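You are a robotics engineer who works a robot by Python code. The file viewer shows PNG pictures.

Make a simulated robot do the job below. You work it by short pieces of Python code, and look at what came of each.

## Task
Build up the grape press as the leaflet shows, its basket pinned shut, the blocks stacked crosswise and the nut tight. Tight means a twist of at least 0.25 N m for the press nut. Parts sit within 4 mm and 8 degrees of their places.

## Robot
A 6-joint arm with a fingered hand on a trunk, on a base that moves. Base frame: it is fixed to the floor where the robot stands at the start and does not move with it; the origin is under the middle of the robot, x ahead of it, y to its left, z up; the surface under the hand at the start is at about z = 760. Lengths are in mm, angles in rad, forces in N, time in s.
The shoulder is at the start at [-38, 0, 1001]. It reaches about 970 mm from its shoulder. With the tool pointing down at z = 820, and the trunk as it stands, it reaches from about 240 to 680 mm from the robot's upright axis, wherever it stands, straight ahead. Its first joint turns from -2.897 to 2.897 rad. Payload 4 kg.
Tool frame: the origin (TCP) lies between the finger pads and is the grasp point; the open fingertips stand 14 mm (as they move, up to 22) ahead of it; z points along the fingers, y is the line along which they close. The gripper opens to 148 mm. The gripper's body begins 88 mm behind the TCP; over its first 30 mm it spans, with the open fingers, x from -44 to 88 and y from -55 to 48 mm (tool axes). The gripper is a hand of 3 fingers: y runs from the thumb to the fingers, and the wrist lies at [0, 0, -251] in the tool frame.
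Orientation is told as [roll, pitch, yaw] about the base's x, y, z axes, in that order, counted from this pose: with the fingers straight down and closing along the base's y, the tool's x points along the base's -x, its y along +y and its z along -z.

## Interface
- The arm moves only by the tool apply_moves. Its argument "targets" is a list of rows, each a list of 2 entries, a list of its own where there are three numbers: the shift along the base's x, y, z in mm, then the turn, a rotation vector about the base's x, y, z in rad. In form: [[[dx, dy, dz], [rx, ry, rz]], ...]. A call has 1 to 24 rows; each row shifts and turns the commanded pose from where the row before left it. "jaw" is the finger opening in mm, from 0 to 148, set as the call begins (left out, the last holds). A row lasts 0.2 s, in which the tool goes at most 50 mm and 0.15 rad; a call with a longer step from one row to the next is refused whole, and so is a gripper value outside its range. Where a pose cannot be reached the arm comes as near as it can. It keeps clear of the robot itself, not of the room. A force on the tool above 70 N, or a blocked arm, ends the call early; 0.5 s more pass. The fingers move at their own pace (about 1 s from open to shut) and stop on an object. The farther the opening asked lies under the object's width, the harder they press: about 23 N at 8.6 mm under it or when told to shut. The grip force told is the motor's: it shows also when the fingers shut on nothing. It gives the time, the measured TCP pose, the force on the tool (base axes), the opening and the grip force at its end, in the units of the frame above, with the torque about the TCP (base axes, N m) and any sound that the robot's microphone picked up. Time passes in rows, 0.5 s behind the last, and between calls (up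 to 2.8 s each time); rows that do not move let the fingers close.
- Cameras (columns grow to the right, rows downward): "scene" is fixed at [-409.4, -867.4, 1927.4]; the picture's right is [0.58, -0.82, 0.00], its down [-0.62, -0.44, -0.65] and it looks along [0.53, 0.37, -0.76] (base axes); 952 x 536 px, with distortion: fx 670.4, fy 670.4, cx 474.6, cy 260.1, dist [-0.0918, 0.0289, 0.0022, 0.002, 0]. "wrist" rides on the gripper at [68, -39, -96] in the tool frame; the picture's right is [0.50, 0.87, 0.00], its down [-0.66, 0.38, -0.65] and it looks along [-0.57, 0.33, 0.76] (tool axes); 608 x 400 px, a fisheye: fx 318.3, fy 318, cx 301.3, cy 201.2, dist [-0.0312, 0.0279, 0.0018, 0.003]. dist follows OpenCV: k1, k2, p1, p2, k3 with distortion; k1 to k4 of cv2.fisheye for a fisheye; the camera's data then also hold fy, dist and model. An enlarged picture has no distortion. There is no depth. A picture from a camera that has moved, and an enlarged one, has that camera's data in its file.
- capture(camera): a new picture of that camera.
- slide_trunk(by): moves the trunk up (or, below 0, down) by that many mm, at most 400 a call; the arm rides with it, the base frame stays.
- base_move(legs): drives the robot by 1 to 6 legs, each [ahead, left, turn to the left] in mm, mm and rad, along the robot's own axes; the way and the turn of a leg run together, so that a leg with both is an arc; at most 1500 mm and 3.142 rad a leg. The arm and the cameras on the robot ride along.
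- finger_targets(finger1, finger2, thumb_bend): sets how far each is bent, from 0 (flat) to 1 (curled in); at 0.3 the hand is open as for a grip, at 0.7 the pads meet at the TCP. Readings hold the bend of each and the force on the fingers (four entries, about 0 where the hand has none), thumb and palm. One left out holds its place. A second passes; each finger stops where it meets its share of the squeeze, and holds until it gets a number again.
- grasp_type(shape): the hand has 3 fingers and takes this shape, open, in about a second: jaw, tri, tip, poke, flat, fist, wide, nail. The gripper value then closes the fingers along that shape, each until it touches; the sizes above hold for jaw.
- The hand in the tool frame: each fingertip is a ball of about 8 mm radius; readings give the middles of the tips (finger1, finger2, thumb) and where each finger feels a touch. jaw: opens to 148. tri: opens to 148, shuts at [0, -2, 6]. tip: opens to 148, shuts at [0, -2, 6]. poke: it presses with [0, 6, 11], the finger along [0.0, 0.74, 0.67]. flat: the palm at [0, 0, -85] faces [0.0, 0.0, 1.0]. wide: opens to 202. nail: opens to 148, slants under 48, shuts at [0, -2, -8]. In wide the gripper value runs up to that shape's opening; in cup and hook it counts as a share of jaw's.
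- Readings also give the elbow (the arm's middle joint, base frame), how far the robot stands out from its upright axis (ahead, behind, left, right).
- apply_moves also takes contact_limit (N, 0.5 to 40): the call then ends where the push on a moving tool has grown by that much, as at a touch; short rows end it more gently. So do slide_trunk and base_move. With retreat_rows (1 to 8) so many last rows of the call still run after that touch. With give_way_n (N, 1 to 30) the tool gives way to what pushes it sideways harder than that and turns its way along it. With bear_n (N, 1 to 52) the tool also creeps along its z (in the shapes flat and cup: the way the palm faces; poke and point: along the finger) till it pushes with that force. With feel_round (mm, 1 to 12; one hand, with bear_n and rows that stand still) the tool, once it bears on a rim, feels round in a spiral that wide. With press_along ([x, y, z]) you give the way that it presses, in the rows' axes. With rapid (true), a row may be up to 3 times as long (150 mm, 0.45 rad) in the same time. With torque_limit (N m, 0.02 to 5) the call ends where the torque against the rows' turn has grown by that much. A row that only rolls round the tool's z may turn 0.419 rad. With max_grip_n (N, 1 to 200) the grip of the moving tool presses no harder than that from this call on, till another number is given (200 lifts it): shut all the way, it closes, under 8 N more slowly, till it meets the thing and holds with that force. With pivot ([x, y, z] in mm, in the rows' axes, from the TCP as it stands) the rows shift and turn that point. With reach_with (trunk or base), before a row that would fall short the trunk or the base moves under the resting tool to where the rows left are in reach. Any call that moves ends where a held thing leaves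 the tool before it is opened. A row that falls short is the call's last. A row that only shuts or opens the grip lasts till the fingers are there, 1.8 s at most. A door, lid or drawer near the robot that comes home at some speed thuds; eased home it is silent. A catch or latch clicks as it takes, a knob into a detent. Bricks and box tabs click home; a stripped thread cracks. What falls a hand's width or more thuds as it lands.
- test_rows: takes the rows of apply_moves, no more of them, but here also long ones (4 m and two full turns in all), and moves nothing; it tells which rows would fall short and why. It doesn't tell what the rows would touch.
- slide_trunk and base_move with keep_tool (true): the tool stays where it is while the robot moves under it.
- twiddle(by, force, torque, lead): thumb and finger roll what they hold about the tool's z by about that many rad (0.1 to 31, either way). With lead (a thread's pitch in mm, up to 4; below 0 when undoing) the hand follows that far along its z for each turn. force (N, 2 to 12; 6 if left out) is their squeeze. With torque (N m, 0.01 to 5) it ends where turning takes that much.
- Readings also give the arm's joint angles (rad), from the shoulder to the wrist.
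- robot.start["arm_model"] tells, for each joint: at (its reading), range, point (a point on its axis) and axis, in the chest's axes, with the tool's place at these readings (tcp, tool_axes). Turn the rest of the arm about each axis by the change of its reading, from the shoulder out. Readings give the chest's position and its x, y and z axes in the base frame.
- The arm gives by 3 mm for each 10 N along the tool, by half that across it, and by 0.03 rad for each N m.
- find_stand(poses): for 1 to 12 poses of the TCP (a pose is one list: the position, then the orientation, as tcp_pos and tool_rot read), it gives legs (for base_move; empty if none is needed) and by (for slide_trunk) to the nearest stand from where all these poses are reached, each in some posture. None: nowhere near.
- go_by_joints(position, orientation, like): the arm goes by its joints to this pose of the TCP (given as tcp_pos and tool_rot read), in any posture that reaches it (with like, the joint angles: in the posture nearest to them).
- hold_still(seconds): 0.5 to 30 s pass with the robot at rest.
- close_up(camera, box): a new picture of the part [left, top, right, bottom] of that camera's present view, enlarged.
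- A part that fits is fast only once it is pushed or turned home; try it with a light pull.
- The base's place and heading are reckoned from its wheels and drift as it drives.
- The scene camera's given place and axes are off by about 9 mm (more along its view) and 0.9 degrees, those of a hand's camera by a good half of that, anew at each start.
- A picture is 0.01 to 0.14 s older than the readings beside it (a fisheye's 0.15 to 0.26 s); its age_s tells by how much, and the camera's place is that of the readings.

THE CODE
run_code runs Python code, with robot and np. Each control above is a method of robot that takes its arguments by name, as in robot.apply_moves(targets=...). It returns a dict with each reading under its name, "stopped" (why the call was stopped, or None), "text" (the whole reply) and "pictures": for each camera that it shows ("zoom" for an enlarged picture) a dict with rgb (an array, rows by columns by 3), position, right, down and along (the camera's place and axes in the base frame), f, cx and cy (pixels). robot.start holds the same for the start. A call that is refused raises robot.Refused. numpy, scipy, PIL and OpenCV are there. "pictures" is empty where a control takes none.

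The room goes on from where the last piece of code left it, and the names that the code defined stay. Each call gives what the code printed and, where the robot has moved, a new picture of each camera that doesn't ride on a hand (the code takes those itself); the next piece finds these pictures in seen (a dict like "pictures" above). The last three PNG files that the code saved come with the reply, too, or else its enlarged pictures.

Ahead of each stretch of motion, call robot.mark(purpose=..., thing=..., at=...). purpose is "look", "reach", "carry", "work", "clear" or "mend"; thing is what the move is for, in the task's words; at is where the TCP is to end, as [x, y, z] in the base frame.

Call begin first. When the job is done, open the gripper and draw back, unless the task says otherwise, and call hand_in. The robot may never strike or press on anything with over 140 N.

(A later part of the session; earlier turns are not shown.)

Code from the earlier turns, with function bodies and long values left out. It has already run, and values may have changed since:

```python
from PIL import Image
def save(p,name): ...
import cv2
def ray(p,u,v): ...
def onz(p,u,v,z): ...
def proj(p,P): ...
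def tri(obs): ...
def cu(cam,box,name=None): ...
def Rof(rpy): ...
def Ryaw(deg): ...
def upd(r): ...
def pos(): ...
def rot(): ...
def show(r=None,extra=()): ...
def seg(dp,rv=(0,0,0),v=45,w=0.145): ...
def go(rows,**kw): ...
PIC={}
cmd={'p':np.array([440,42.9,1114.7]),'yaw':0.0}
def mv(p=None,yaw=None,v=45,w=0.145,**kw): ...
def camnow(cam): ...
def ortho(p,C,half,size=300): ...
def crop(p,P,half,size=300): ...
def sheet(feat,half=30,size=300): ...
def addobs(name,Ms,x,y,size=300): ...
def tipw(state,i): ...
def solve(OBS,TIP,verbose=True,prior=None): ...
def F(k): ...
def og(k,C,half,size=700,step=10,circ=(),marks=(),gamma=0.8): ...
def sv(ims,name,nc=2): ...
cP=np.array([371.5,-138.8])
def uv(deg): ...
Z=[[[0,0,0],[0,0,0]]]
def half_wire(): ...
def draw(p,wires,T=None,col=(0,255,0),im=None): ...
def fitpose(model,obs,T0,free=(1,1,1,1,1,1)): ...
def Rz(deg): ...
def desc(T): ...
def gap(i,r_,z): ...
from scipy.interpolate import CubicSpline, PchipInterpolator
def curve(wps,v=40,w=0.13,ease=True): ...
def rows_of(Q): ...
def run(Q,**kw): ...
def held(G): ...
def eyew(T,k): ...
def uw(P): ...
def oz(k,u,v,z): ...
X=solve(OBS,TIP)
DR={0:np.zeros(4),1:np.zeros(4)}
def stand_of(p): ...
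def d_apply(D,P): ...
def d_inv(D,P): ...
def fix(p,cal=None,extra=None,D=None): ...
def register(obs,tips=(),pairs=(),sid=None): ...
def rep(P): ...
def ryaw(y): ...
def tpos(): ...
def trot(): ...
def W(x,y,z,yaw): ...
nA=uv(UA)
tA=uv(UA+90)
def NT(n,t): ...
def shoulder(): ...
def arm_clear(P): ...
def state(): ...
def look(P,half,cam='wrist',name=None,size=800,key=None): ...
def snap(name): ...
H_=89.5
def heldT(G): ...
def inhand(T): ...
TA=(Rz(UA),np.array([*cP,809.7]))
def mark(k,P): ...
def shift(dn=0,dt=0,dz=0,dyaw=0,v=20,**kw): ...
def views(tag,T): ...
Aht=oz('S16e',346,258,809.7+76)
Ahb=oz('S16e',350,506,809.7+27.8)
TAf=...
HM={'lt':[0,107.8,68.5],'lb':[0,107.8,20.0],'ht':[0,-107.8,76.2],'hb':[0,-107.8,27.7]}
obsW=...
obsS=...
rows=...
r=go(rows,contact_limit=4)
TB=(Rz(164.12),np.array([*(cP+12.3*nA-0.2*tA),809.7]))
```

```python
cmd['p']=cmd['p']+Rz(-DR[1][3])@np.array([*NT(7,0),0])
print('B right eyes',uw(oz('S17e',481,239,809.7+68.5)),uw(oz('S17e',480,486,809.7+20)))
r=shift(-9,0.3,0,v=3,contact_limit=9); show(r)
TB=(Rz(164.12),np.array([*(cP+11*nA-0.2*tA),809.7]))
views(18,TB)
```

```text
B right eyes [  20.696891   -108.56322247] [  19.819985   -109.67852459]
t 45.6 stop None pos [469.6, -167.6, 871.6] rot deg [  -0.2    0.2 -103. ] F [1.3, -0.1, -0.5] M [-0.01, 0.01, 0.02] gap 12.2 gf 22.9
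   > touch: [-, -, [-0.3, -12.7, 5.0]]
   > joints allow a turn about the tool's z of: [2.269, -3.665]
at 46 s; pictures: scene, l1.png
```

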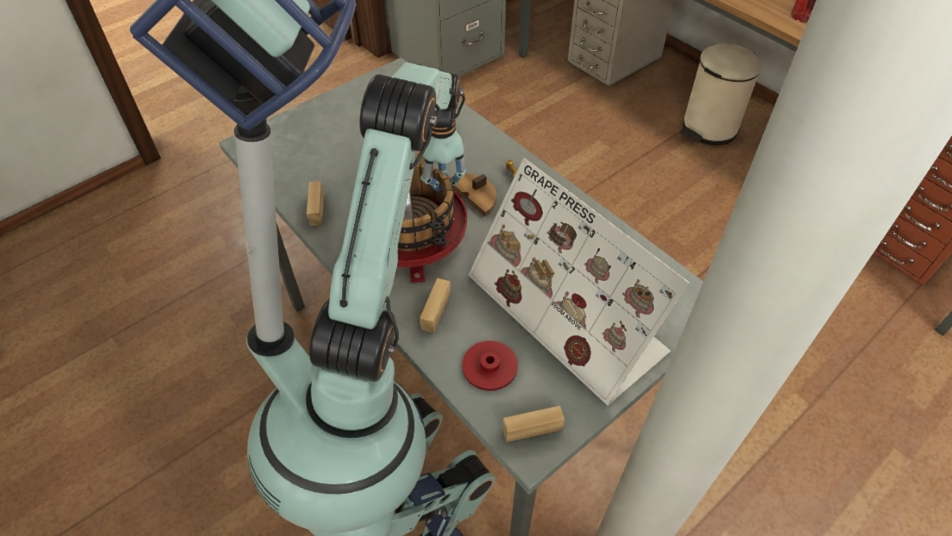

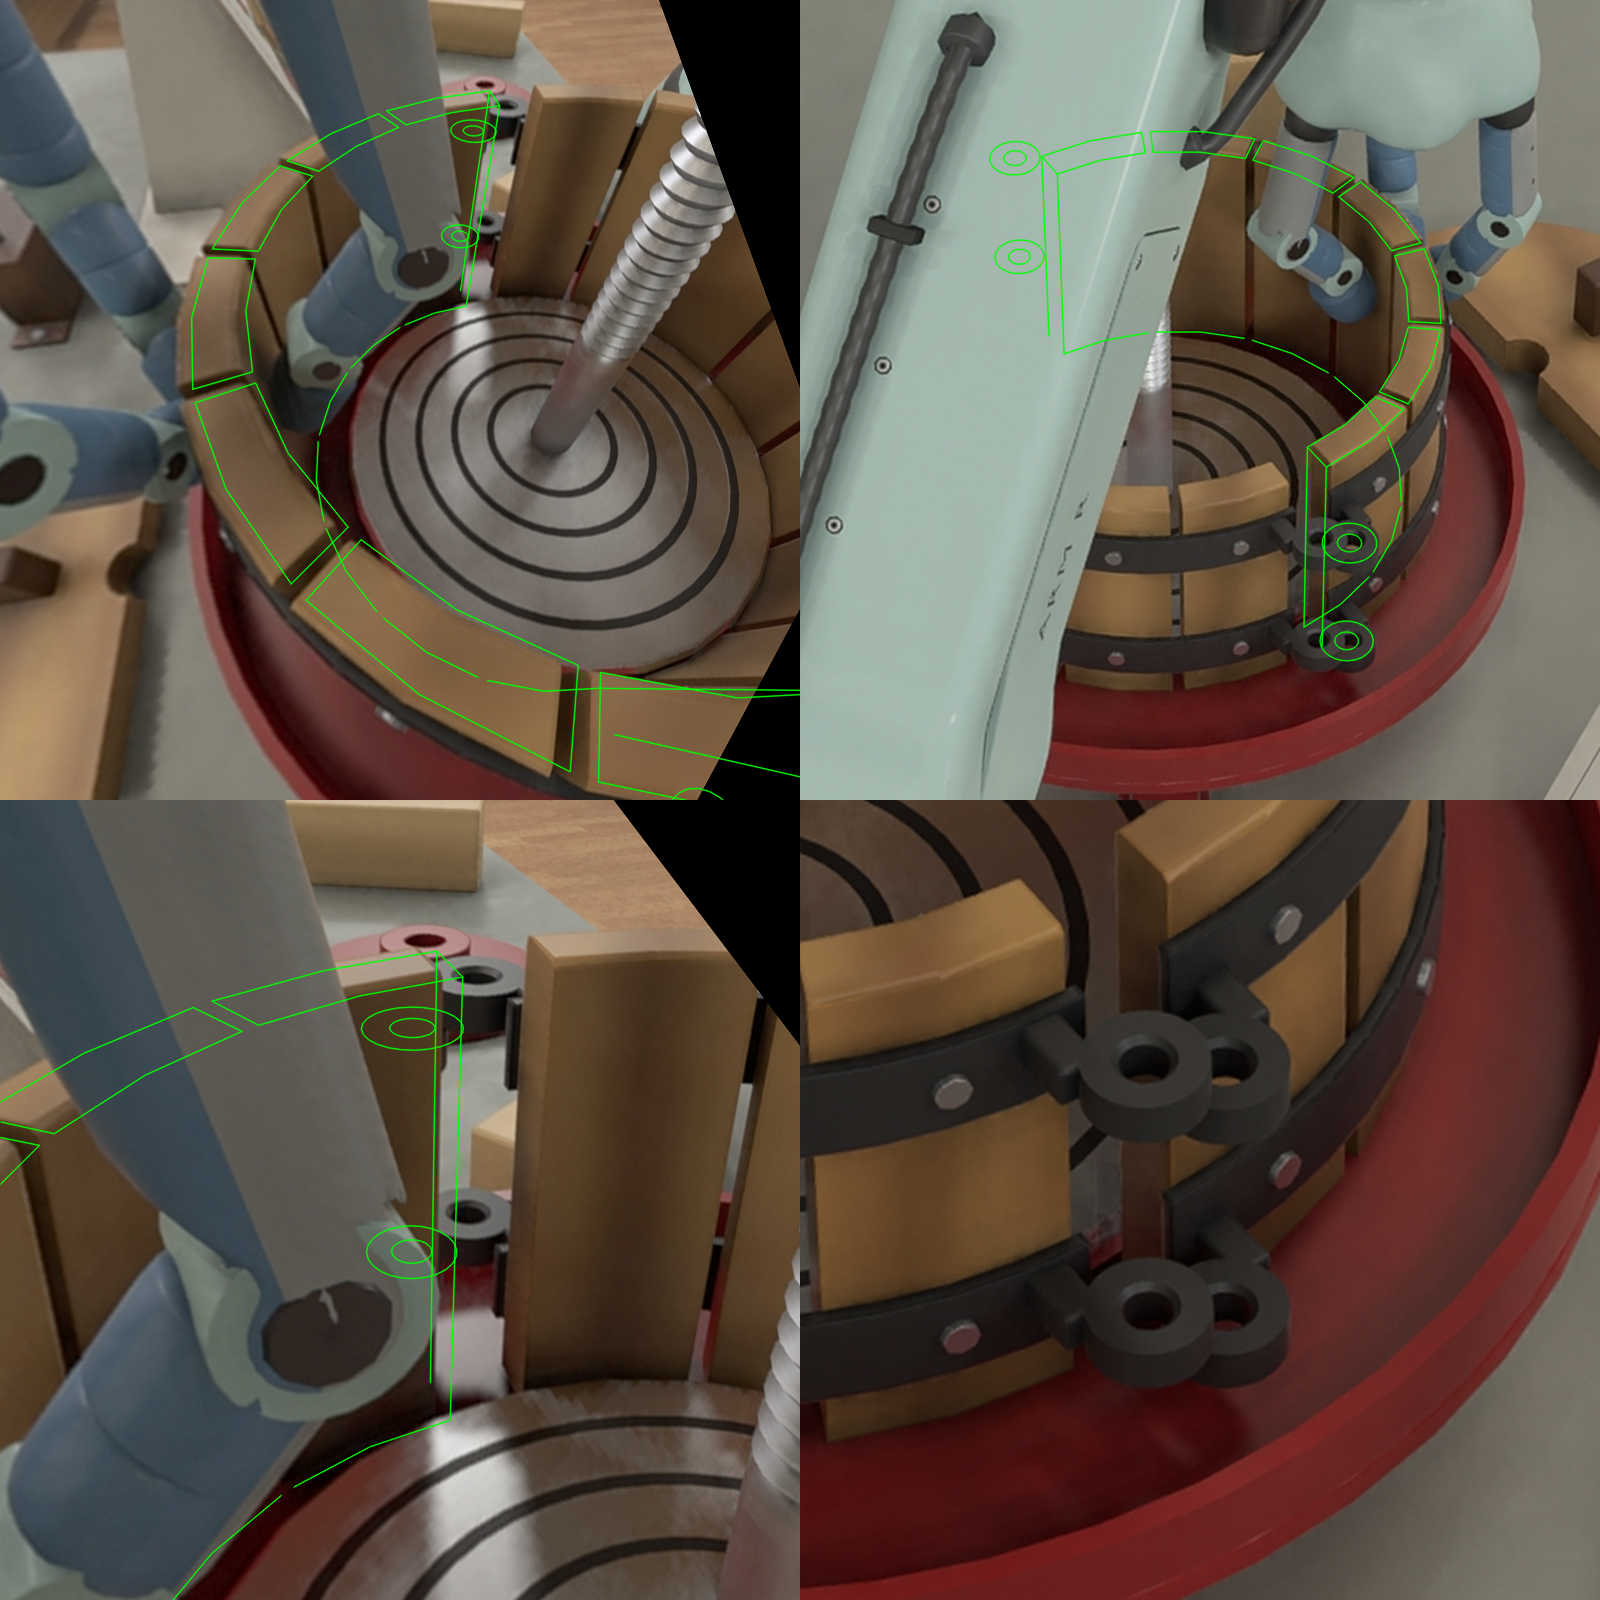

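```python
print('A',uw(oz('S18e',346,258,809.7+76.2)),uw(oz('S18e',350,506,809.7+27.7)))
print('B',uw(oz('S18e',425,257,809.7+68.5)),uw(oz('S18e',426,503,809.7+20)))
register([('disc','W18b',551,436),(eyew(TAf,'ht'),'W18',480,174),(eyew(TAf,'hb'),'W18',468,411),('screw','W18b',38,334),('plate','W18',425,140)])
obsW=[([*(80*uv(91)),H_],'W18',446,178),(gap(3,91,H_),'W18b',202,248),(gap(3,80,H_),'W18b',247,254),(gap(4,91,H_),'W18b',183,393),(gap(4,80,H_),'W18b',242,378),(gap(5,91,H_),'W18b',285,598),(gap(5,80,H_),'W18b',340,538),(gap(6,80,H_),'W18b',573,665),(gap(6,91,H_),'W18b',565,778)]
obsS=[('lt','S18e',425,257),('lb','S18e',426,503),(gap(5,80,1),'S18',448,338),(gap(4,80,1),'S18',533,372),(gap(1,91,H_),'S18',606,406),(gap(2,91,H_),'S18',643,324)]
for o_,fr in ((obsW,(0,0,1,1,1,1)),(obsS,(0,0,1,1,1,0)),(obsW+obsS,(0,0,1,1,1,0))):
    T=fitpose(HM,o_,TB,fr); desc(T); print(uw(T[1]).round(1),[uw(eyew(T,k)).round(1) for k in ('lt','ht')])
```

```text
A [  -0.27629546 -106.6519101 ] [  -0.87905091 -107.80229028]
B [  12.60807021 -106.83931556] [  11.90830332 -107.86679714]
drift [ 1.42  3.33  0.62 -0.53] resid [1.  1.2 0.5 0.2 0.5 0.3]
resid [0.5 1.1 0.1 0.5 0.2 0.8 0.7 0.5 0.3]
  at [ 385.2 -142.6  809.8] ZYX deg [164.1   0.    0. ]
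[14.2 -0. ] [array([  13.4, -107.8]), array([ 14.9, 107.7])]
resid [1.3 0.4 0.7 0.4 1.  0.2]
  at [ 382.6 -142.3  809.7] ZYX deg [164.41   0.     0.  ]
[11.7 -0.4] [array([  11.5, -108.2]), array([ 11.8, 107.4])]
resid [1.6 1.  0.9 0.6 0.8 0.8 0.9 0.8 0.7 0.6 0.4 2.6 1.5 1.8 0.9]
  at [ 384.5 -142.1  809.7] ZYX deg [163.85   0.     0.  ]
[13.4  0.3] [array([  12.2, -107.5]), array([ 14.6, 108.1])]
at 46 s; pictures: none, as the robot has not moved
```

```python
r=shift(-12.8,0,0,v=3,contact_limit=9); show(r)
TB=(Rz(164.12),np.array([*(cP+0.3*nA-0.2*tA),809.7]))
views(19,TB)
```

```text
t 47.0 stop None pos [457.7, -165.0, 872.3] rot deg [  -0.2    0.2 -103. ] F [3.3, -0.3, 0.2] M [0.04, -0.01, -0.01] gap 12.2 gf 23.1
   > touch: [-, -, [-0.4, -11.9, 4.9]]
   > joints allow a turn about the tool's z of: [2.269, -3.665]
at 47 s; pictures: scene, l1.png
```

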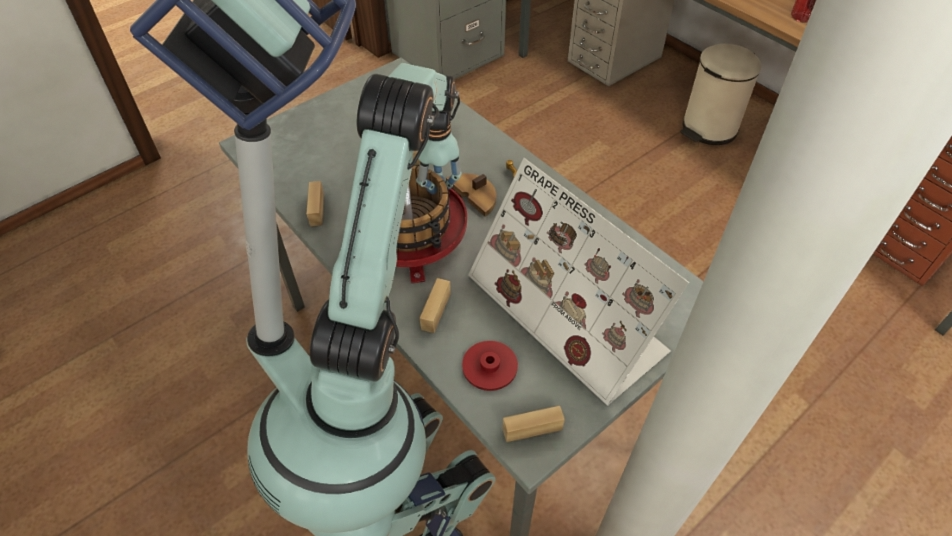

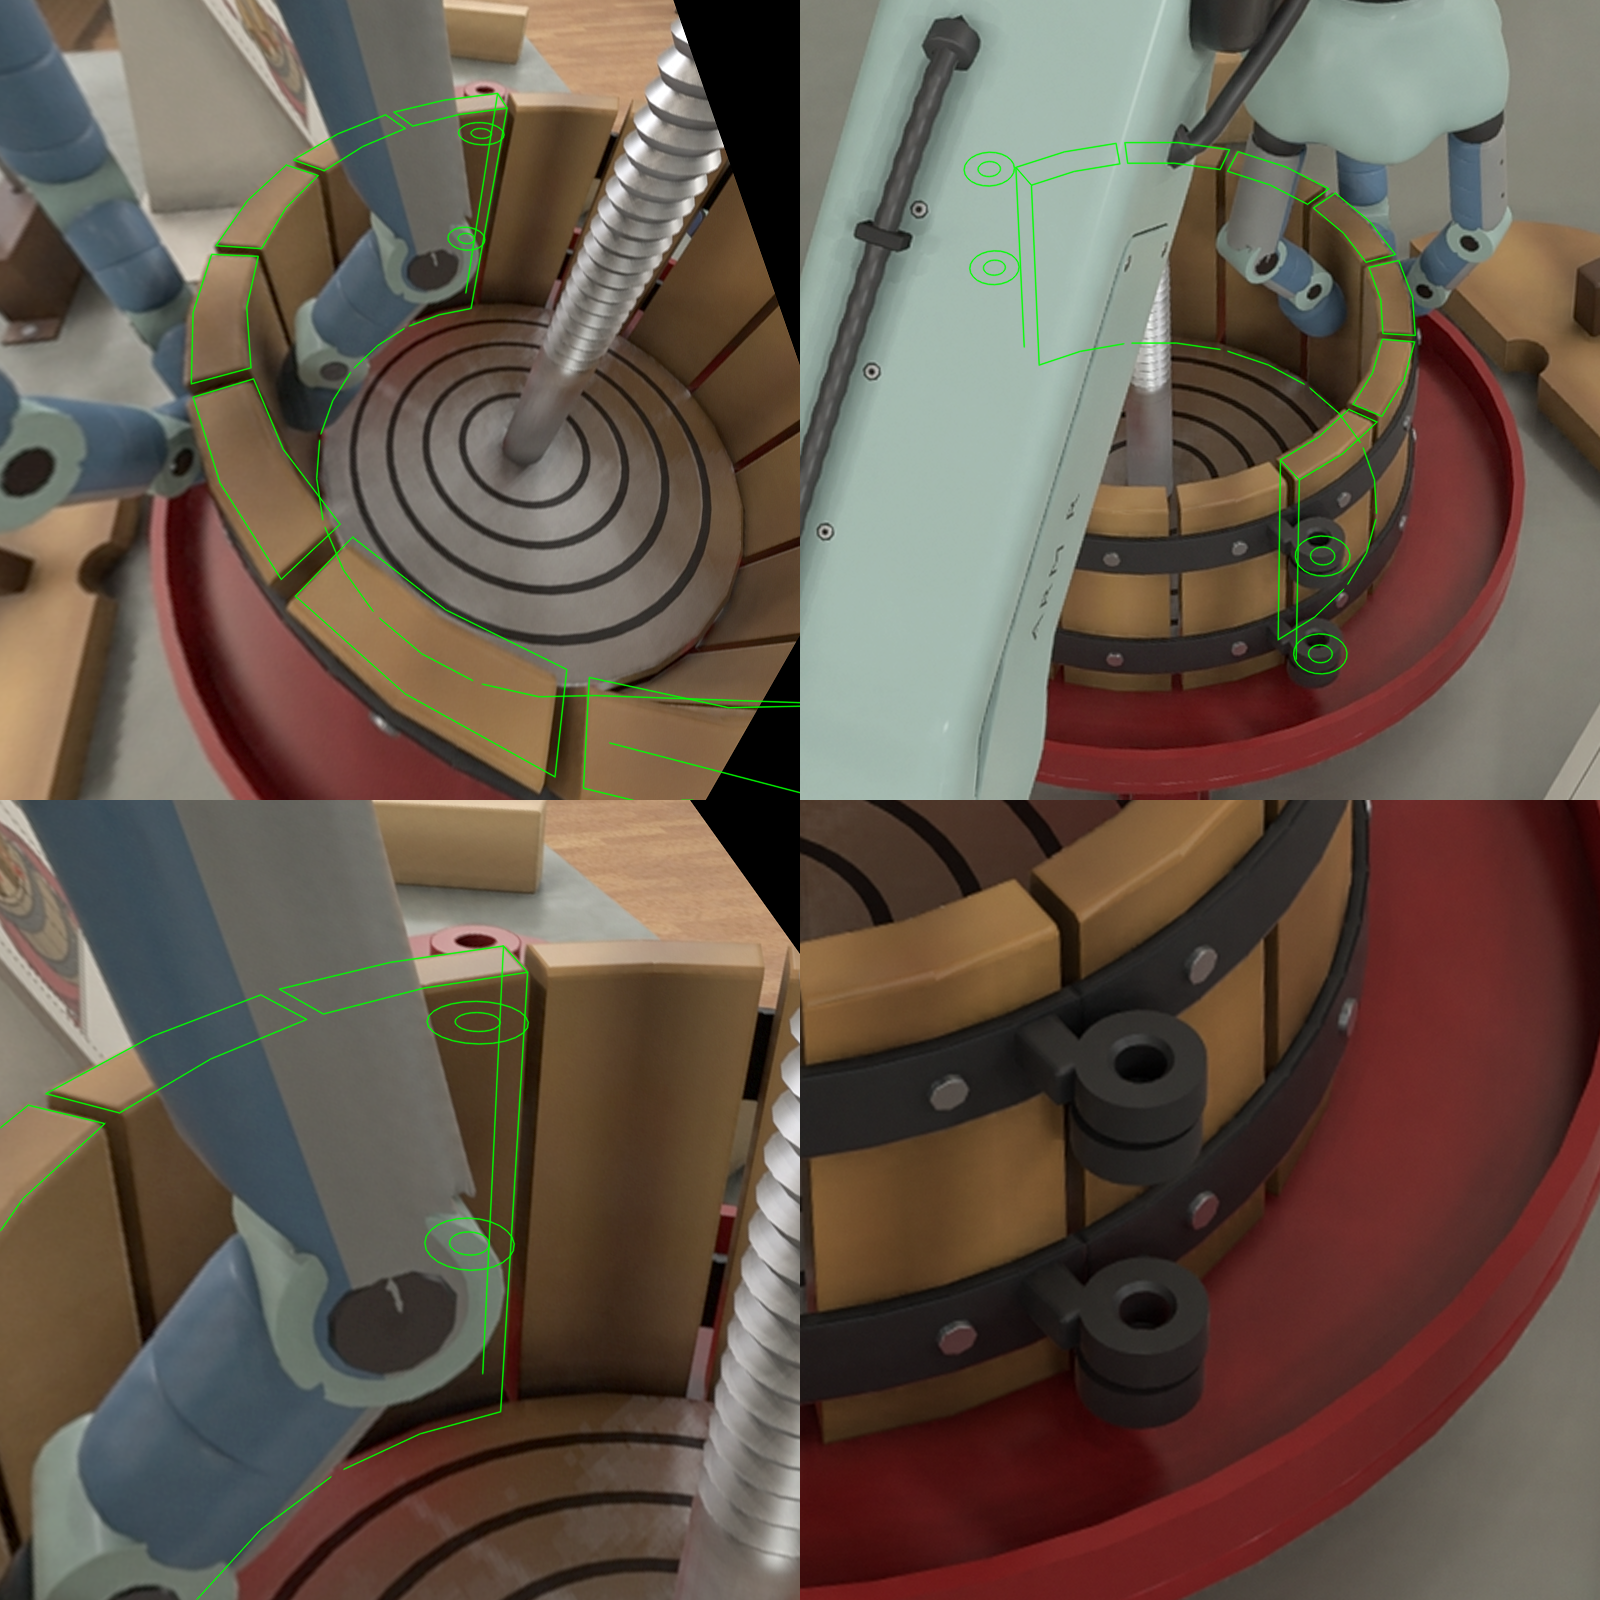

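```python
z=cu('wrist',[0,0,330,120],'l1.png'); z['cam']='wrist'; z['state']=state(); PIC['W19l']=z
print(proj(fix(z),[*(cP+85*tA),899]),proj(fix(z),[*(cP+107*tA),886]))
save(PIC['W19f'],'w.png')
```

```text
[[  47.70363909 -389.06554587]] [[ 157.73197792 -817.8767259 ]]
at 47 s; pictures: l1.png, w.png
```

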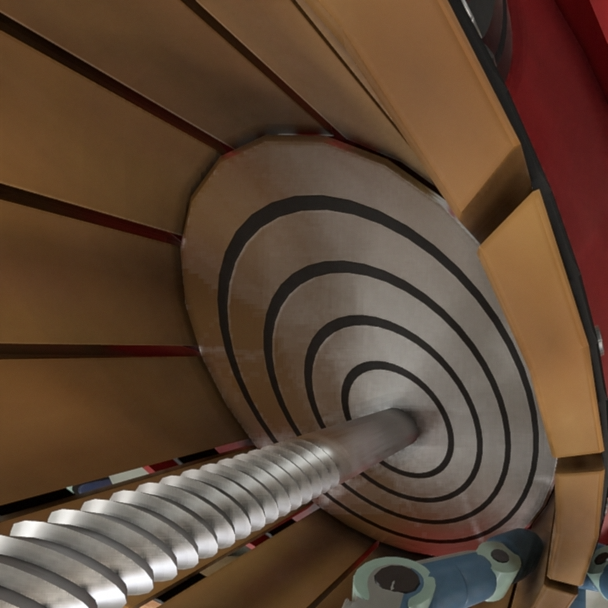

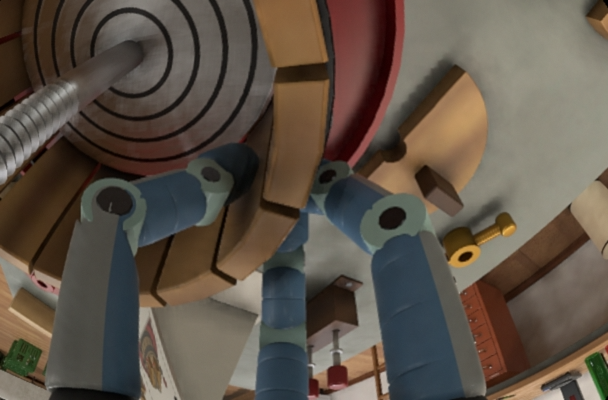

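```python
robot.mark(purpose='clear',thing='second basket half',at=[*(cmd['p']+[0,0,65]).round(1)])
r=go(Z,jaw=42); show(r,['fingertips'])
p1=X['pin1']; print(p1[:2]@nA,p1[:2]@tA)
here=d_apply(DR[1],cmd['p'])
robot.mark(purpose='reach',thing='first pin',at=[*rep([p1[0],p1[1],870]).round(1)])
Q=curve([W(here[0],here[1],925,-103.5),W(*NT(530,-48),948,-102),W(*NT(625,-100),945,-99),W(*NT(652,-165),935,-96),W(p1[0],p1[1],915,-95)],v=42)
for q in Q: P0=d_apply(DR[1],q[:3]); print(q.round(0),arm_clear(P0))
r=run(Q); show(r)
snap('W20f'); look([*p1[:2],850],55,key='W20'); look([*(cP),860],140,cam='scene',key='S20'); look([*(cP+95*tA),885],45,cam='scene',key='S20l'); look([*(cP-100*tA),860],50,cam='scene',key='S20r')
sv([mark('W20',p1),PIC['S20']['rgb'],PIC['S20l']['rgb'],PIC['S20r']['rgb']],'l1.png'); save(PIC['W20f'],'w.png')
```

```text
t 49.2 stop None pos [457.8, -165.1, 872.5] rot deg [  -0.2    0.2 -103. ] F [-0.2, 0.4, 0.0] M [0.04, -0.05, -0.02] gap 42.6 gf 0.0
   fingertips [[24.8, 15.2, 6.5], [-25.0, 15.3, 5.5], [-0.3, -28.6, 6.0]]
   > mean force: [0.24, -0.21, -0.05]
   > joints allow a turn about the tool's z of: [2.269, -3.665]
650.1001221855695 -207.36207710337698
[ 457. -165.  870. -103.] (532, 222, 199)
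[ 457. -165.  889. -103.] (536, 231, 199)
[ 457. -165.  926. -103.] (547, 252, 199)
[ 483. -182.  945. -102.] (572, 249, 179)
[ 514. -204.  947. -101.] (594, 237, 159)
[ 544. -226.  946. -100.] (616, 224, 145)
[ 569. -254.  945.  -99.] (634, 211, 133)
[ 579. -289.  942.  -97.] (638, 197, 113)
[ 583. -326.  936.  -96.] (637, 184, 98)
[ 577. -361.  924.  -95.] (628, 169, 86)
[ 570. -375.  914.  -94.] (619, 160, 81)
t 51.6 stop None pos [572.0, -373.7, 915.9] rot deg [  0.1   0.2 -94.7] F [1.1, -0.7, 0.2] M [0.02, 0.03, 0.01] gap 42.4 gf 0.1
   > joints allow a turn about the tool's z of: [2.793, -2.967]
at 52 s; pictures: scene, l1.png, w.png
```

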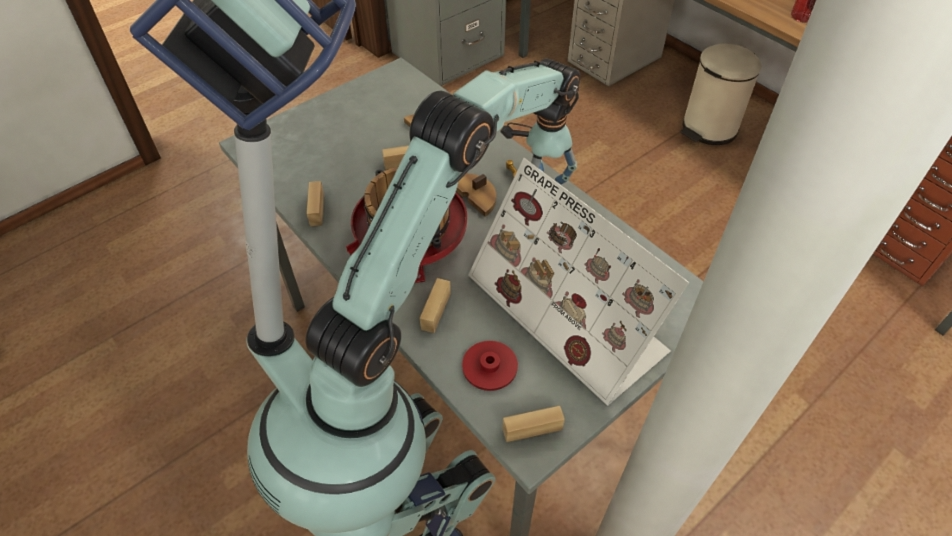

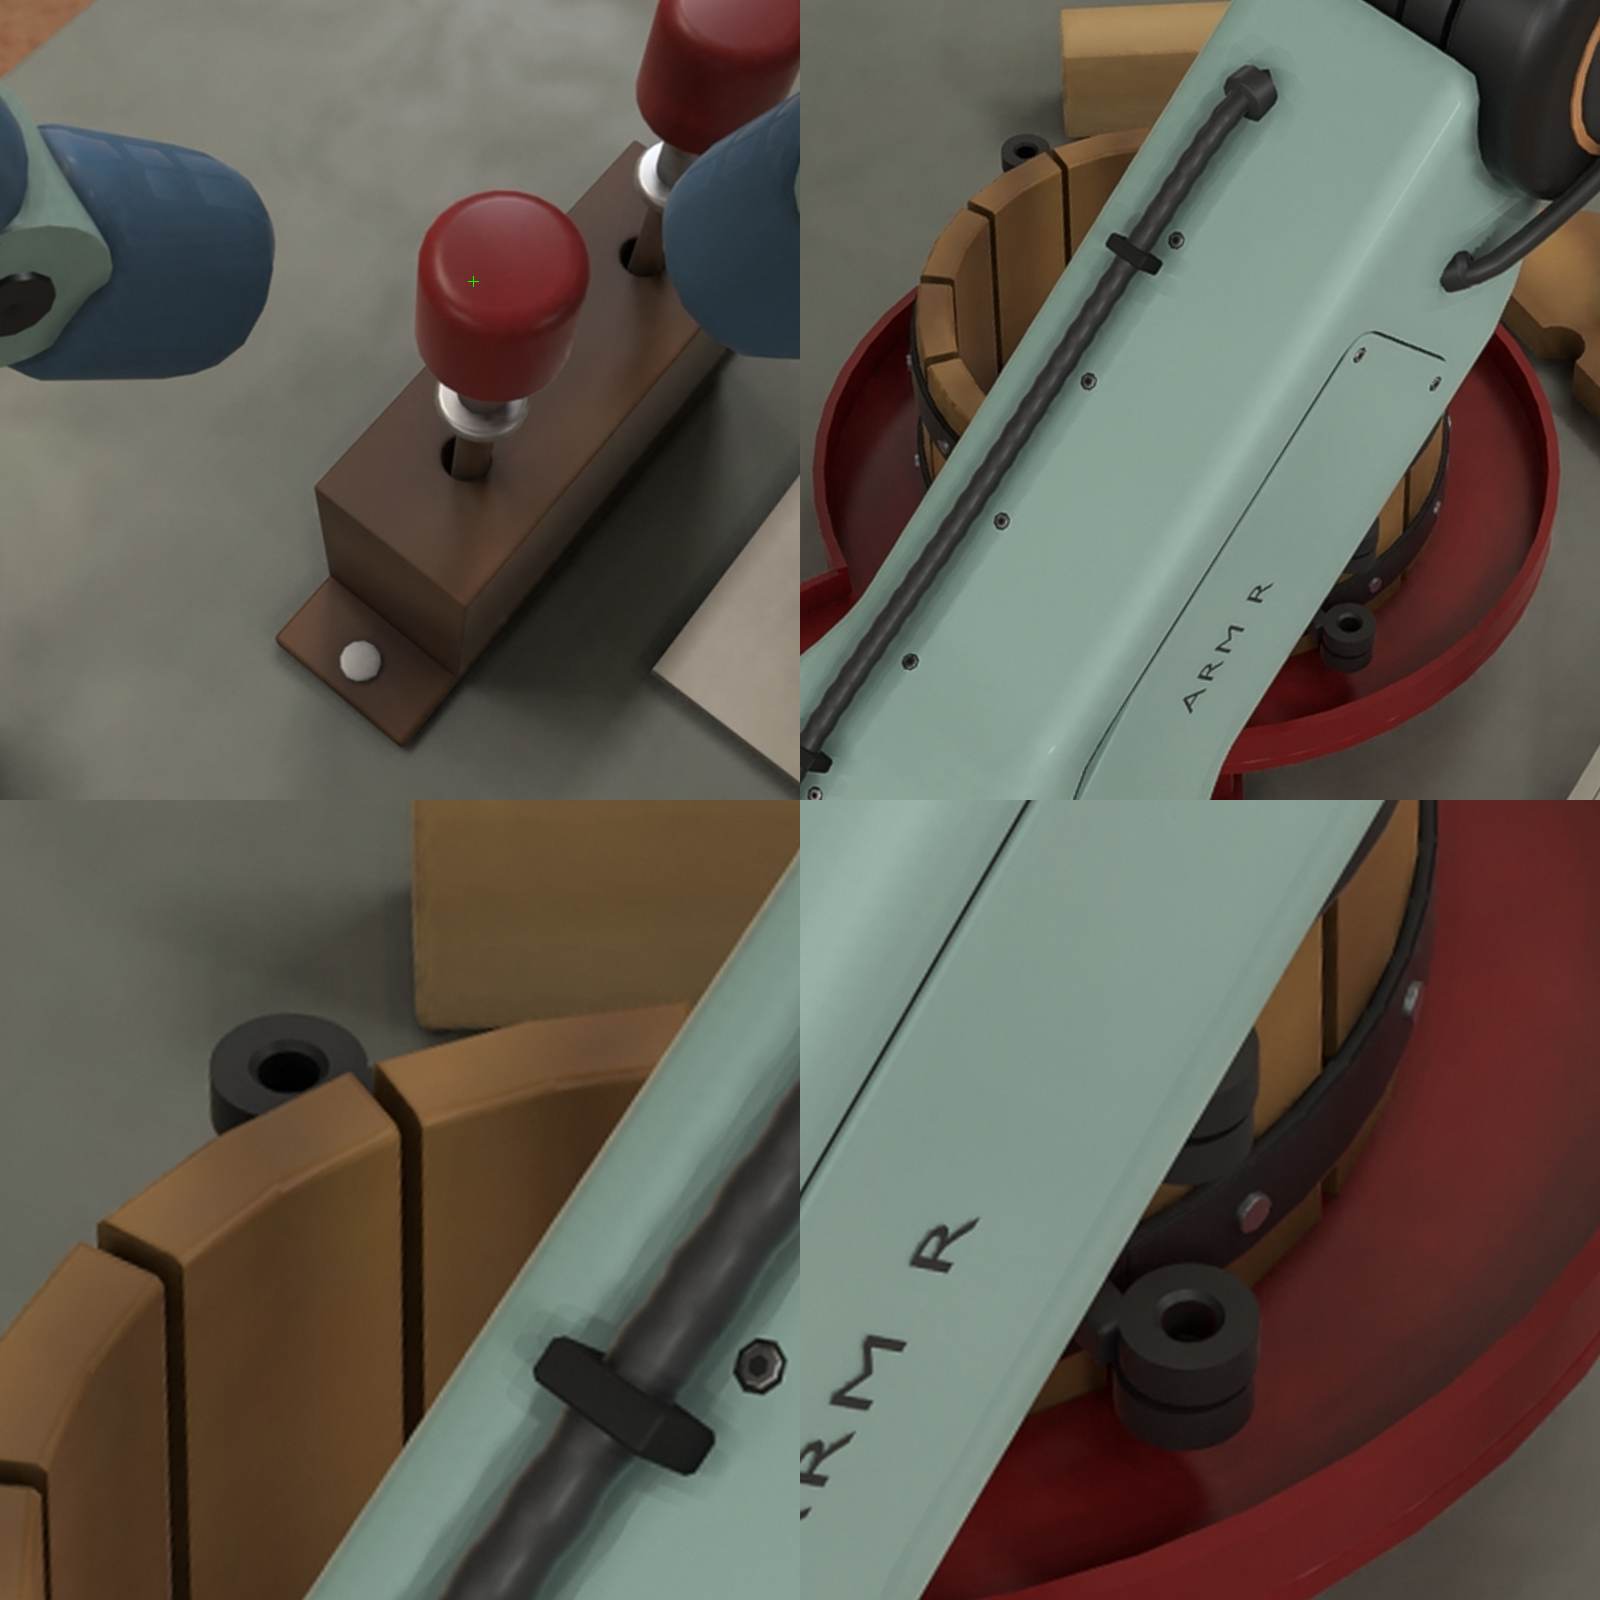

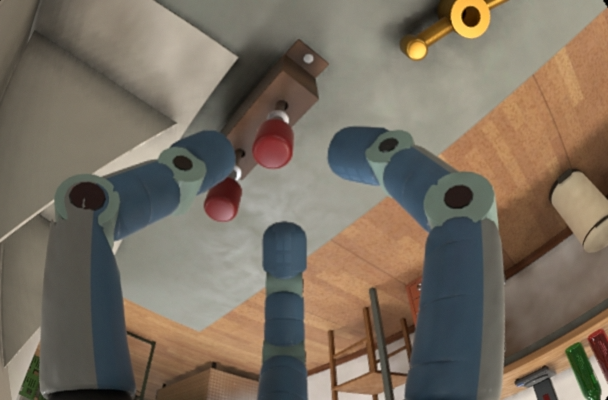

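```python
print(DR[1])
for n,(u,v) in dict(screw=(360,660),hc1=(464,603),hc2=(316,488),hole1=(466,457)).items(): print(n,(oz('W20',u,v,X[n][2])-X[n]).round(1))
print('pin1',(oz('W20',505,255,876.4)-X['pin1']).round(1))
look(X['nut'],30,key='W20nut',size=400); look(X['pin2'],30,key='W20p2',size=400);  look(X['pin1'],25,key='W20p1',size=400)
sv([mark('W20nut',X['nut']),mark('W20p2',X['pin2']),mark('W20p1',X['pin1'])],'l1.png',3)
# where do the fingertips project in the hand camera?
q=F('W20f'); tw=[d_apply(DR[1],tipw(PIC['W20f']['state'],i)) for i in range(3)]
look(tpos()+[0,0,-6],50,key='W20t')
im=PIC['W20t']['rgb'].copy()
for P in tw:
    c=proj(F('W20t'),P)[0]; rr=9.4*PIC['W20t']['f']/np.linalg.norm(P-F('W20t')['position']); cv2.circle(im,(int(c[0]),int(c[1])),int(rr),(0,255,0),1)
Image.fromarray(im).save('l2.png')
```

```text
[ 1.42397321  3.32918393  0.61798795 -0.52579565]
screw [-1.9 -5.   0. ]
hc1 [-0.5 -5.5  0. ]
hc2 [-1.7 -5.1  0. ]
hole1 [-1.9 -5.1  0. ]
pin1 [-2.  -4.7  0.1]
at 52 s; pictures: l1.png, l2.png
```

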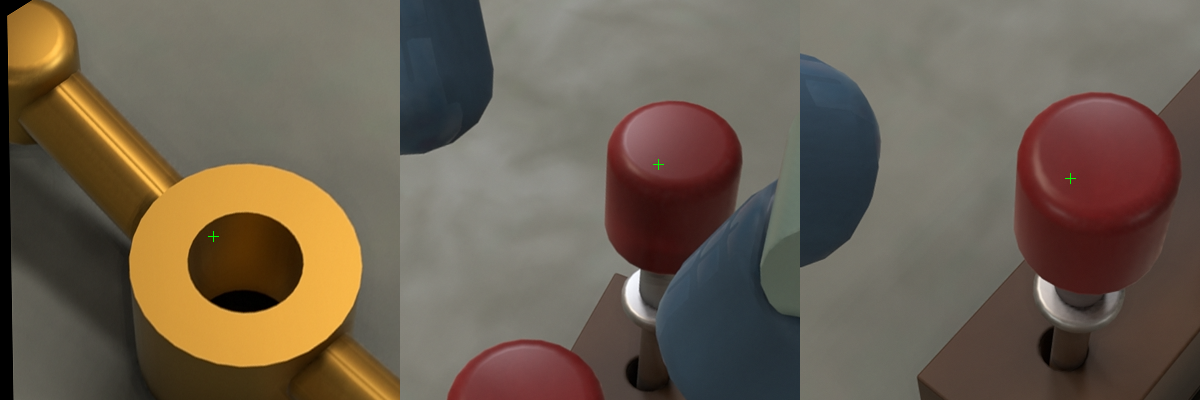

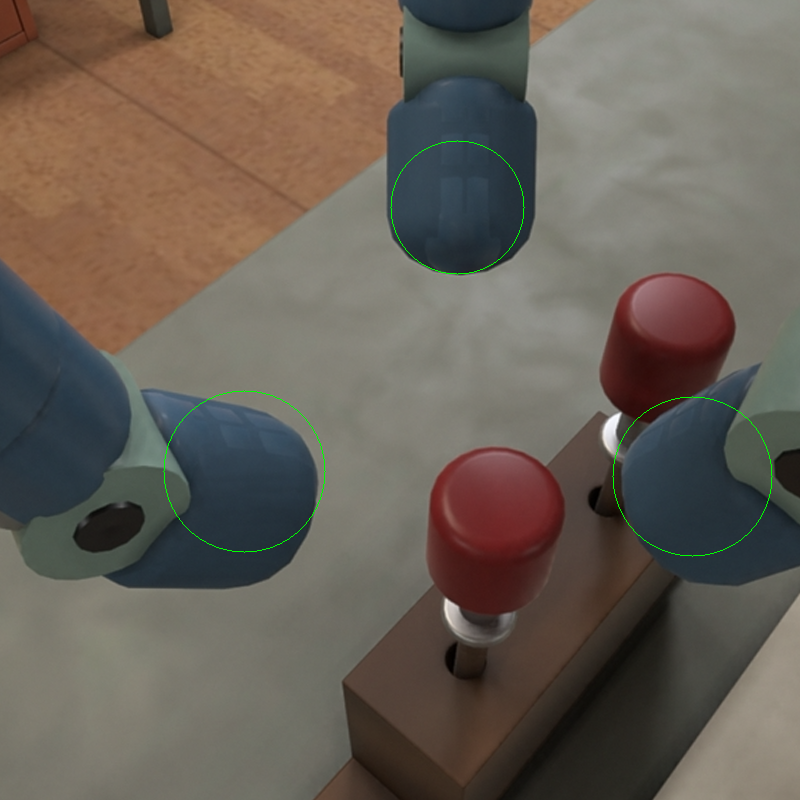

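```python
def goto_rel(Ptrue,yaw=None,**kw):
    """move so that the measured TCP comes to Ptrue (keeps the present tracking offset)"""
    return mv(cmd['p']+rep(Ptrue)-pos(),yaw,**kw)
h1=oz('W20',505,255,876.4)+[0.5,-0.25,0]; P2top=oz('W20p2',276,144,876.5); print(h1,P2top)
d=rep([h1[0],h1[1],870])-pos()
Q=curve([[*(cmd['p']+[d[0],d[1],-20]),cmd['yaw']],[*(cmd['p']+d),cmd['yaw']]],v=22)
r=run(Q); show(r,['fingertips'])
look([h1[0],h1[1],860],40,key='W21')
Image.fromarray(mark('W21',tpos()*[1,1,0]+[0,0,876.4])).save('l1.png'); print(tpos())
```

```text
[ 569.51536526 -378.5180164   876.4       ] [ 555.50350533 -425.46357897  876.5       ]
t 53.0 stop None pos [568.8, -381.9, 866.6] rot deg [  0.    0.2 -94.8] F [-0.2, 0.2, -0.8] M [0.0, -0.04, -0.02] gap 42.4 gf 0.0
   fingertips [[24.8, 15.2, 6.5], [-25.0, 15.3, 5.5], [-0.3, -28.6, 6.0]]
   > joints allow a turn about the tool's z of: [2.967, -2.967]
[ 569.4652908  -380.11640063  867.21798795]
at 53 s; pictures: scene, l1.png
```

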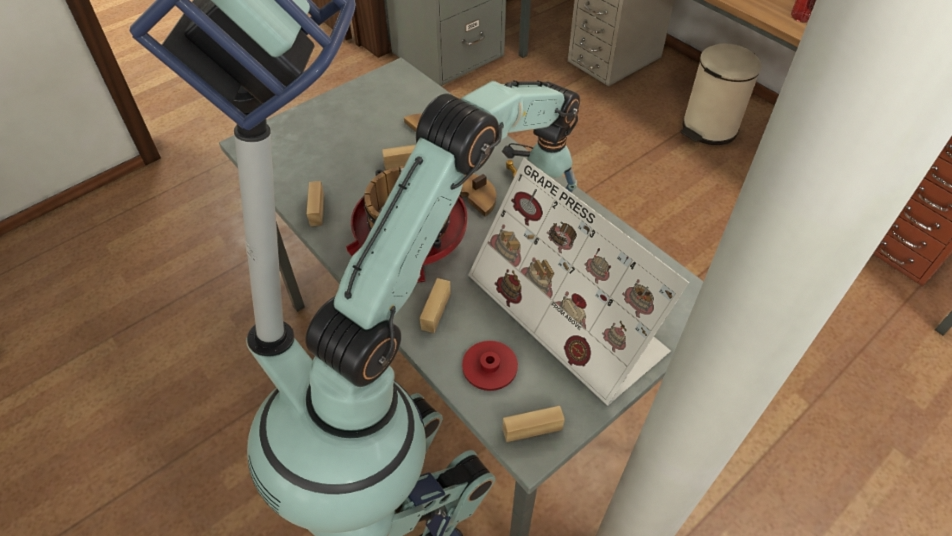

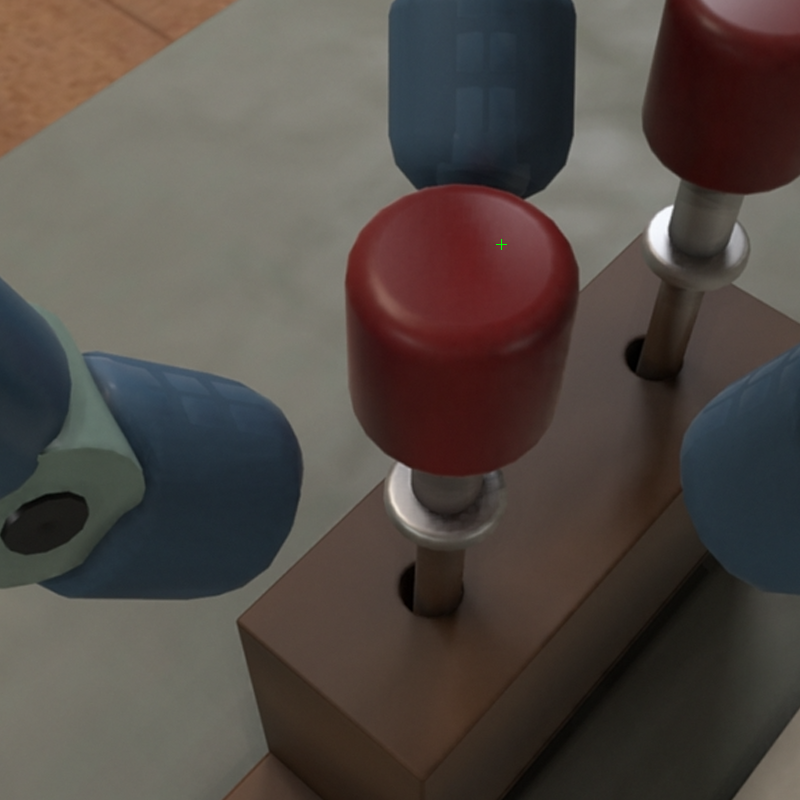

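```python
print('before',oz('W21',461,259,876.4),tpos(),cmd['p'],pos())
c0=robot.capture(camera='wrist'); print(c0['text'])
r=upd(robot.hold_still(seconds=0.5)); show(r)
look([h1[0],h1[1],860],40,key='W22')
Image.fromarray(mark('W22',tpos()*[1,1,0]+[0,0,876.4])).save('l1.png'); print(tpos(),PIC['W21']['position'],PIC['W22']['position'])
```

```text
before [ 571.93891871 -377.09990868  876.4       ] [ 569.4652908  -380.11640063  867.21798795] [ 567.15097913 -381.92275118  867.86402409] [ 568.8 -381.9  866.6]
taken
t 53.5 stop None pos [568.9, -381.9, 866.7] rot deg [  0.1   0.2 -94.8] F [0.0, -0.5, -0.5] M [-0.01, -0.02, -0.01] gap 42.4 gf 0.1
   > mean force: [-0.45, 0.31, 0.2]
[ 569.56528659 -380.1173183   867.31798795] [ 535.8 -312.1  964. ] [ 535.9 -312.1  964.2]
at 54 s; pictures: scene, l1.png
```

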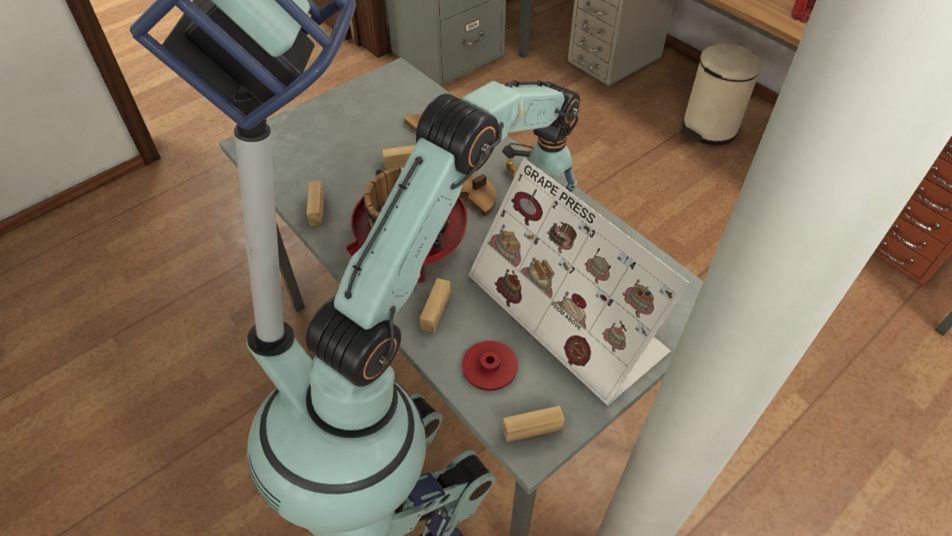

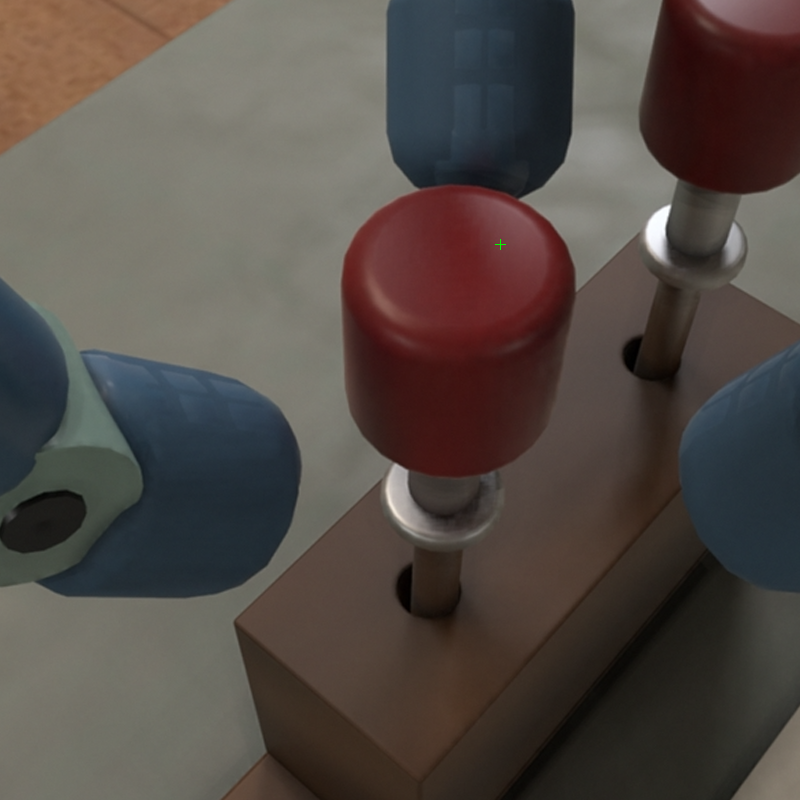

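```python
h1=oz('W22',457,260,876.4)+[0.5,-0.25,0]
r=goto_rel([h1[0],h1[1],869.5],v=10); show(r)
r=go(Z*3,jaw=0,max_grip_n=14); show(r,['fingertips','finger forces'])
look([h1[0],h1[1],850],45,key='W23'); save(PIC['W23'],'l1.png')
```

```text
t 54.2 stop None pos [571.3, -378.2, 869.1] rot deg [  0.1   0.2 -94.8] F [-0.3, 0.1, 0.1] M [-0.02, 0.0, 0.0] gap 42.4 gf 0.0
   > joints allow a turn about the tool's z of: [2.793, -2.967]
t 55.9 stop None pos [571.3, -378.2, 868.9] rot deg [  0.1   0.2 -94.8] F [0.5, 0.0, 0.3] M [0.0, 0.01, -0.01] gap 16.8 gf 14.0
   fingertips [[11.8, 6.8, 5.7], [-13.6, 7.3, 6.1], [0.2, -15.6, 4.7]]
   finger forces [12.4, 13.1, 0.0, 0.0, 12.9, 0.0]
   > mean force: [0.34, -0.2, 0.14]
   > touch: [[7.2, 4.8, 6.3], [-10.0, 5.2, 6.2], [0.7, -10.9, 4.8]]
   > joints allow a turn about the tool's z of: [2.793, -2.967]
at 56 s; pictures: scene, l1.png
```

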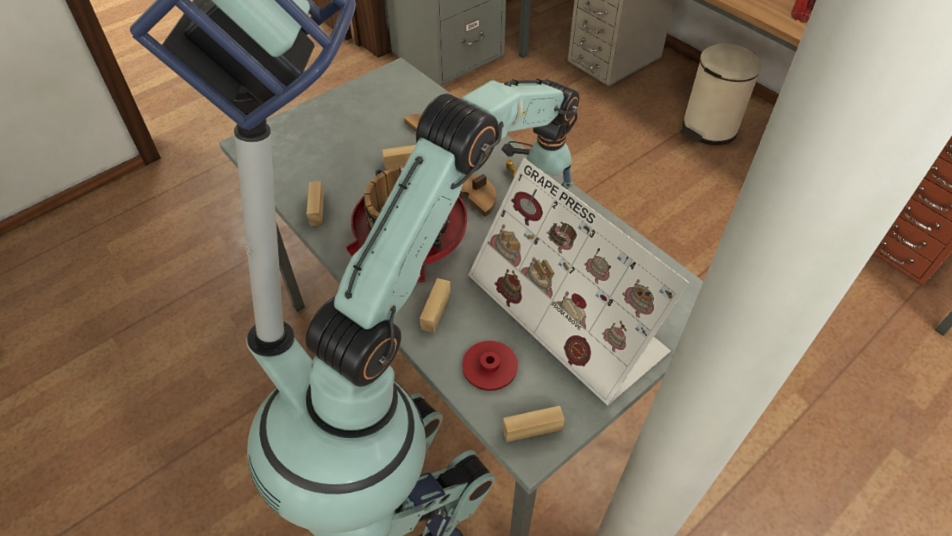

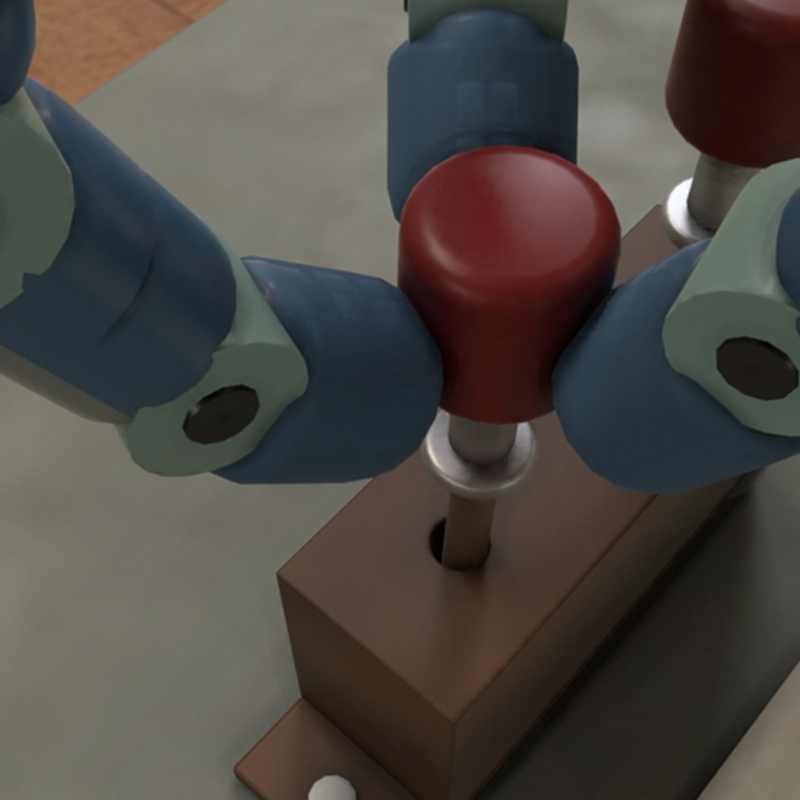

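```python
eR=np.array([*oz('S19e',342,257,809.7+76.2)]); print(eR,uw(eR))
robot.mark(purpose='carry',thing='first pin',at=[*rep([eR[0],eR[1],918]).round(1)])
def curve2(wps,v=42,w=0.13,tail=(0.5,0.2)):
    W_=np.array([[*cmd['p'],cmd['yaw']]]+[list(q) for q in wps],float)
    cost=lambda D: np.maximum(np.linalg.norm(D[:,:3],axis=1)/v,np.abs(np.radians(D[:,3]))/w)
    s=np.r_[0,np.cumsum(cost(np.diff(W_,axis=0)))]
    f=PchipInterpolator(s,W_); d=f(np.linspace(0,s[-1],600)); c=np.r_[0,np.cumsum(cost(np.diff(d,axis=0)))]
    n=int(max(0,np.ceil(c[-1]-0.5-sum(tail)))); k=np.r_[0.5,np.ones(n),tail]
    t=np.r_[0,np.cumsum(k)]/k.sum()*c[-1]
    Q=np.stack([np.interp(t,c,d[:,i]) for i in range(4)],1)
    return np.vstack([Q,Q[-1:]])
r=mv(cmd['p']+[0,0,56],v=14); show(r,['finger forces'])
here=d_apply(DR[1],cmd['p'])
Q=curve2([W(here[0],here[1]+5,965,-96),W(*NT(640,-140),1015,-99),W(*NT(560,-108),1028,-102),W(*NT(450,-128),1026,-105),W(eR[0],eR[1],1015,-105.5)])
for q in Q: P0=d_apply(DR[1],q[:3]); print(q.round(0),arm_clear(P0))
if not r['stopped']:
    r=run(Q); show(r,['fingertips','finger forces'])
snap('W24f'); look([eR[0],eR[1],915],45,key='W24'); look([eR[0],eR[1],935],90,cam='scene',key='S24'); look(tpos()-[0,0,40],60,key='W24b'); look([eR[0],eR[1],890],40,cam='scene',key='S24b')
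sv([mark('W24',eR),mark('S24',eR),PIC['W24b']['rgb'],mark('S24b',eR)],'l1.png')
```

```text
[ 342.53938346 -240.96478952  885.9       ] [  -0.6049796  -106.18849057]
t 57.1 stop None pos [571.8, -378.8, 925.4] rot deg [  0.1   0.2 -94.8] F [-0.4, 0.2, -0.2] M [0.04, 0.02, -0.02] gap 16.7 gf 14.1
   finger forces [12.3, 13.0, 0.0, 0.0, 13.2, 0.0]
   > touch: [[6.7, 4.7, 5.9], [-9.4, 5.6, 6.2], [-0.1, -10.9, 4.6]]
   > joints allow a turn about the tool's z of: [2.793, -2.967]
[ 570. -379.  926.  -94.] (622, 171, 81)
[ 570. -377.  947.  -95.] (628, 189, 81)
[ 572. -360.  984.  -96.] (642, 221, 81)
[ 577. -325. 1007.  -98.] (655, 242, 93)
[ 568. -289. 1020.  -99.] (656, 259, 106)
[ 534. -265. 1026. -101.] (631, 273, 105)
[ 494. -254. 1027. -102.] (598, 277, 107)
[ 453. -250. 1027. -103.] (562, 281, 118)
[ 411. -248. 1026. -104.] (527, 290, 139)
[ 369. -246. 1021. -105.] (491, 301, 168)
[ 349. -245. 1016. -105.] (472, 306, 184)
[ 341. -245. 1014. -105.] (465, 308, 190)
[ 341. -245. 1014. -105.] (465, 308, 190)
t 59.9 stop None pos [341.2, -244.2, 1016.3] rot deg [  -0.1    0.3 -104.7] F [0.2, 0.3, -0.6] M [0.03, 0.03, -0.02] gap 16.8 gf 13.9
   fingertips [[11.9, 7.1, 4.8], [-13.6, 7.3, 6.1], [0.2, -15.6, 4.7]]
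   finger forces [11.6, 13.3, 0.0, 0.0, 13.3, 0.0]
   > touch: [[7.0, 5.6, 5.3], [-10.1, 3.7, 5.5], [0.3, -11.0, 5.3]]
   > joints allow a turn about the tool's z of: [2.269, -3.665]
at 60 s; pictures: scene, l1.png
```

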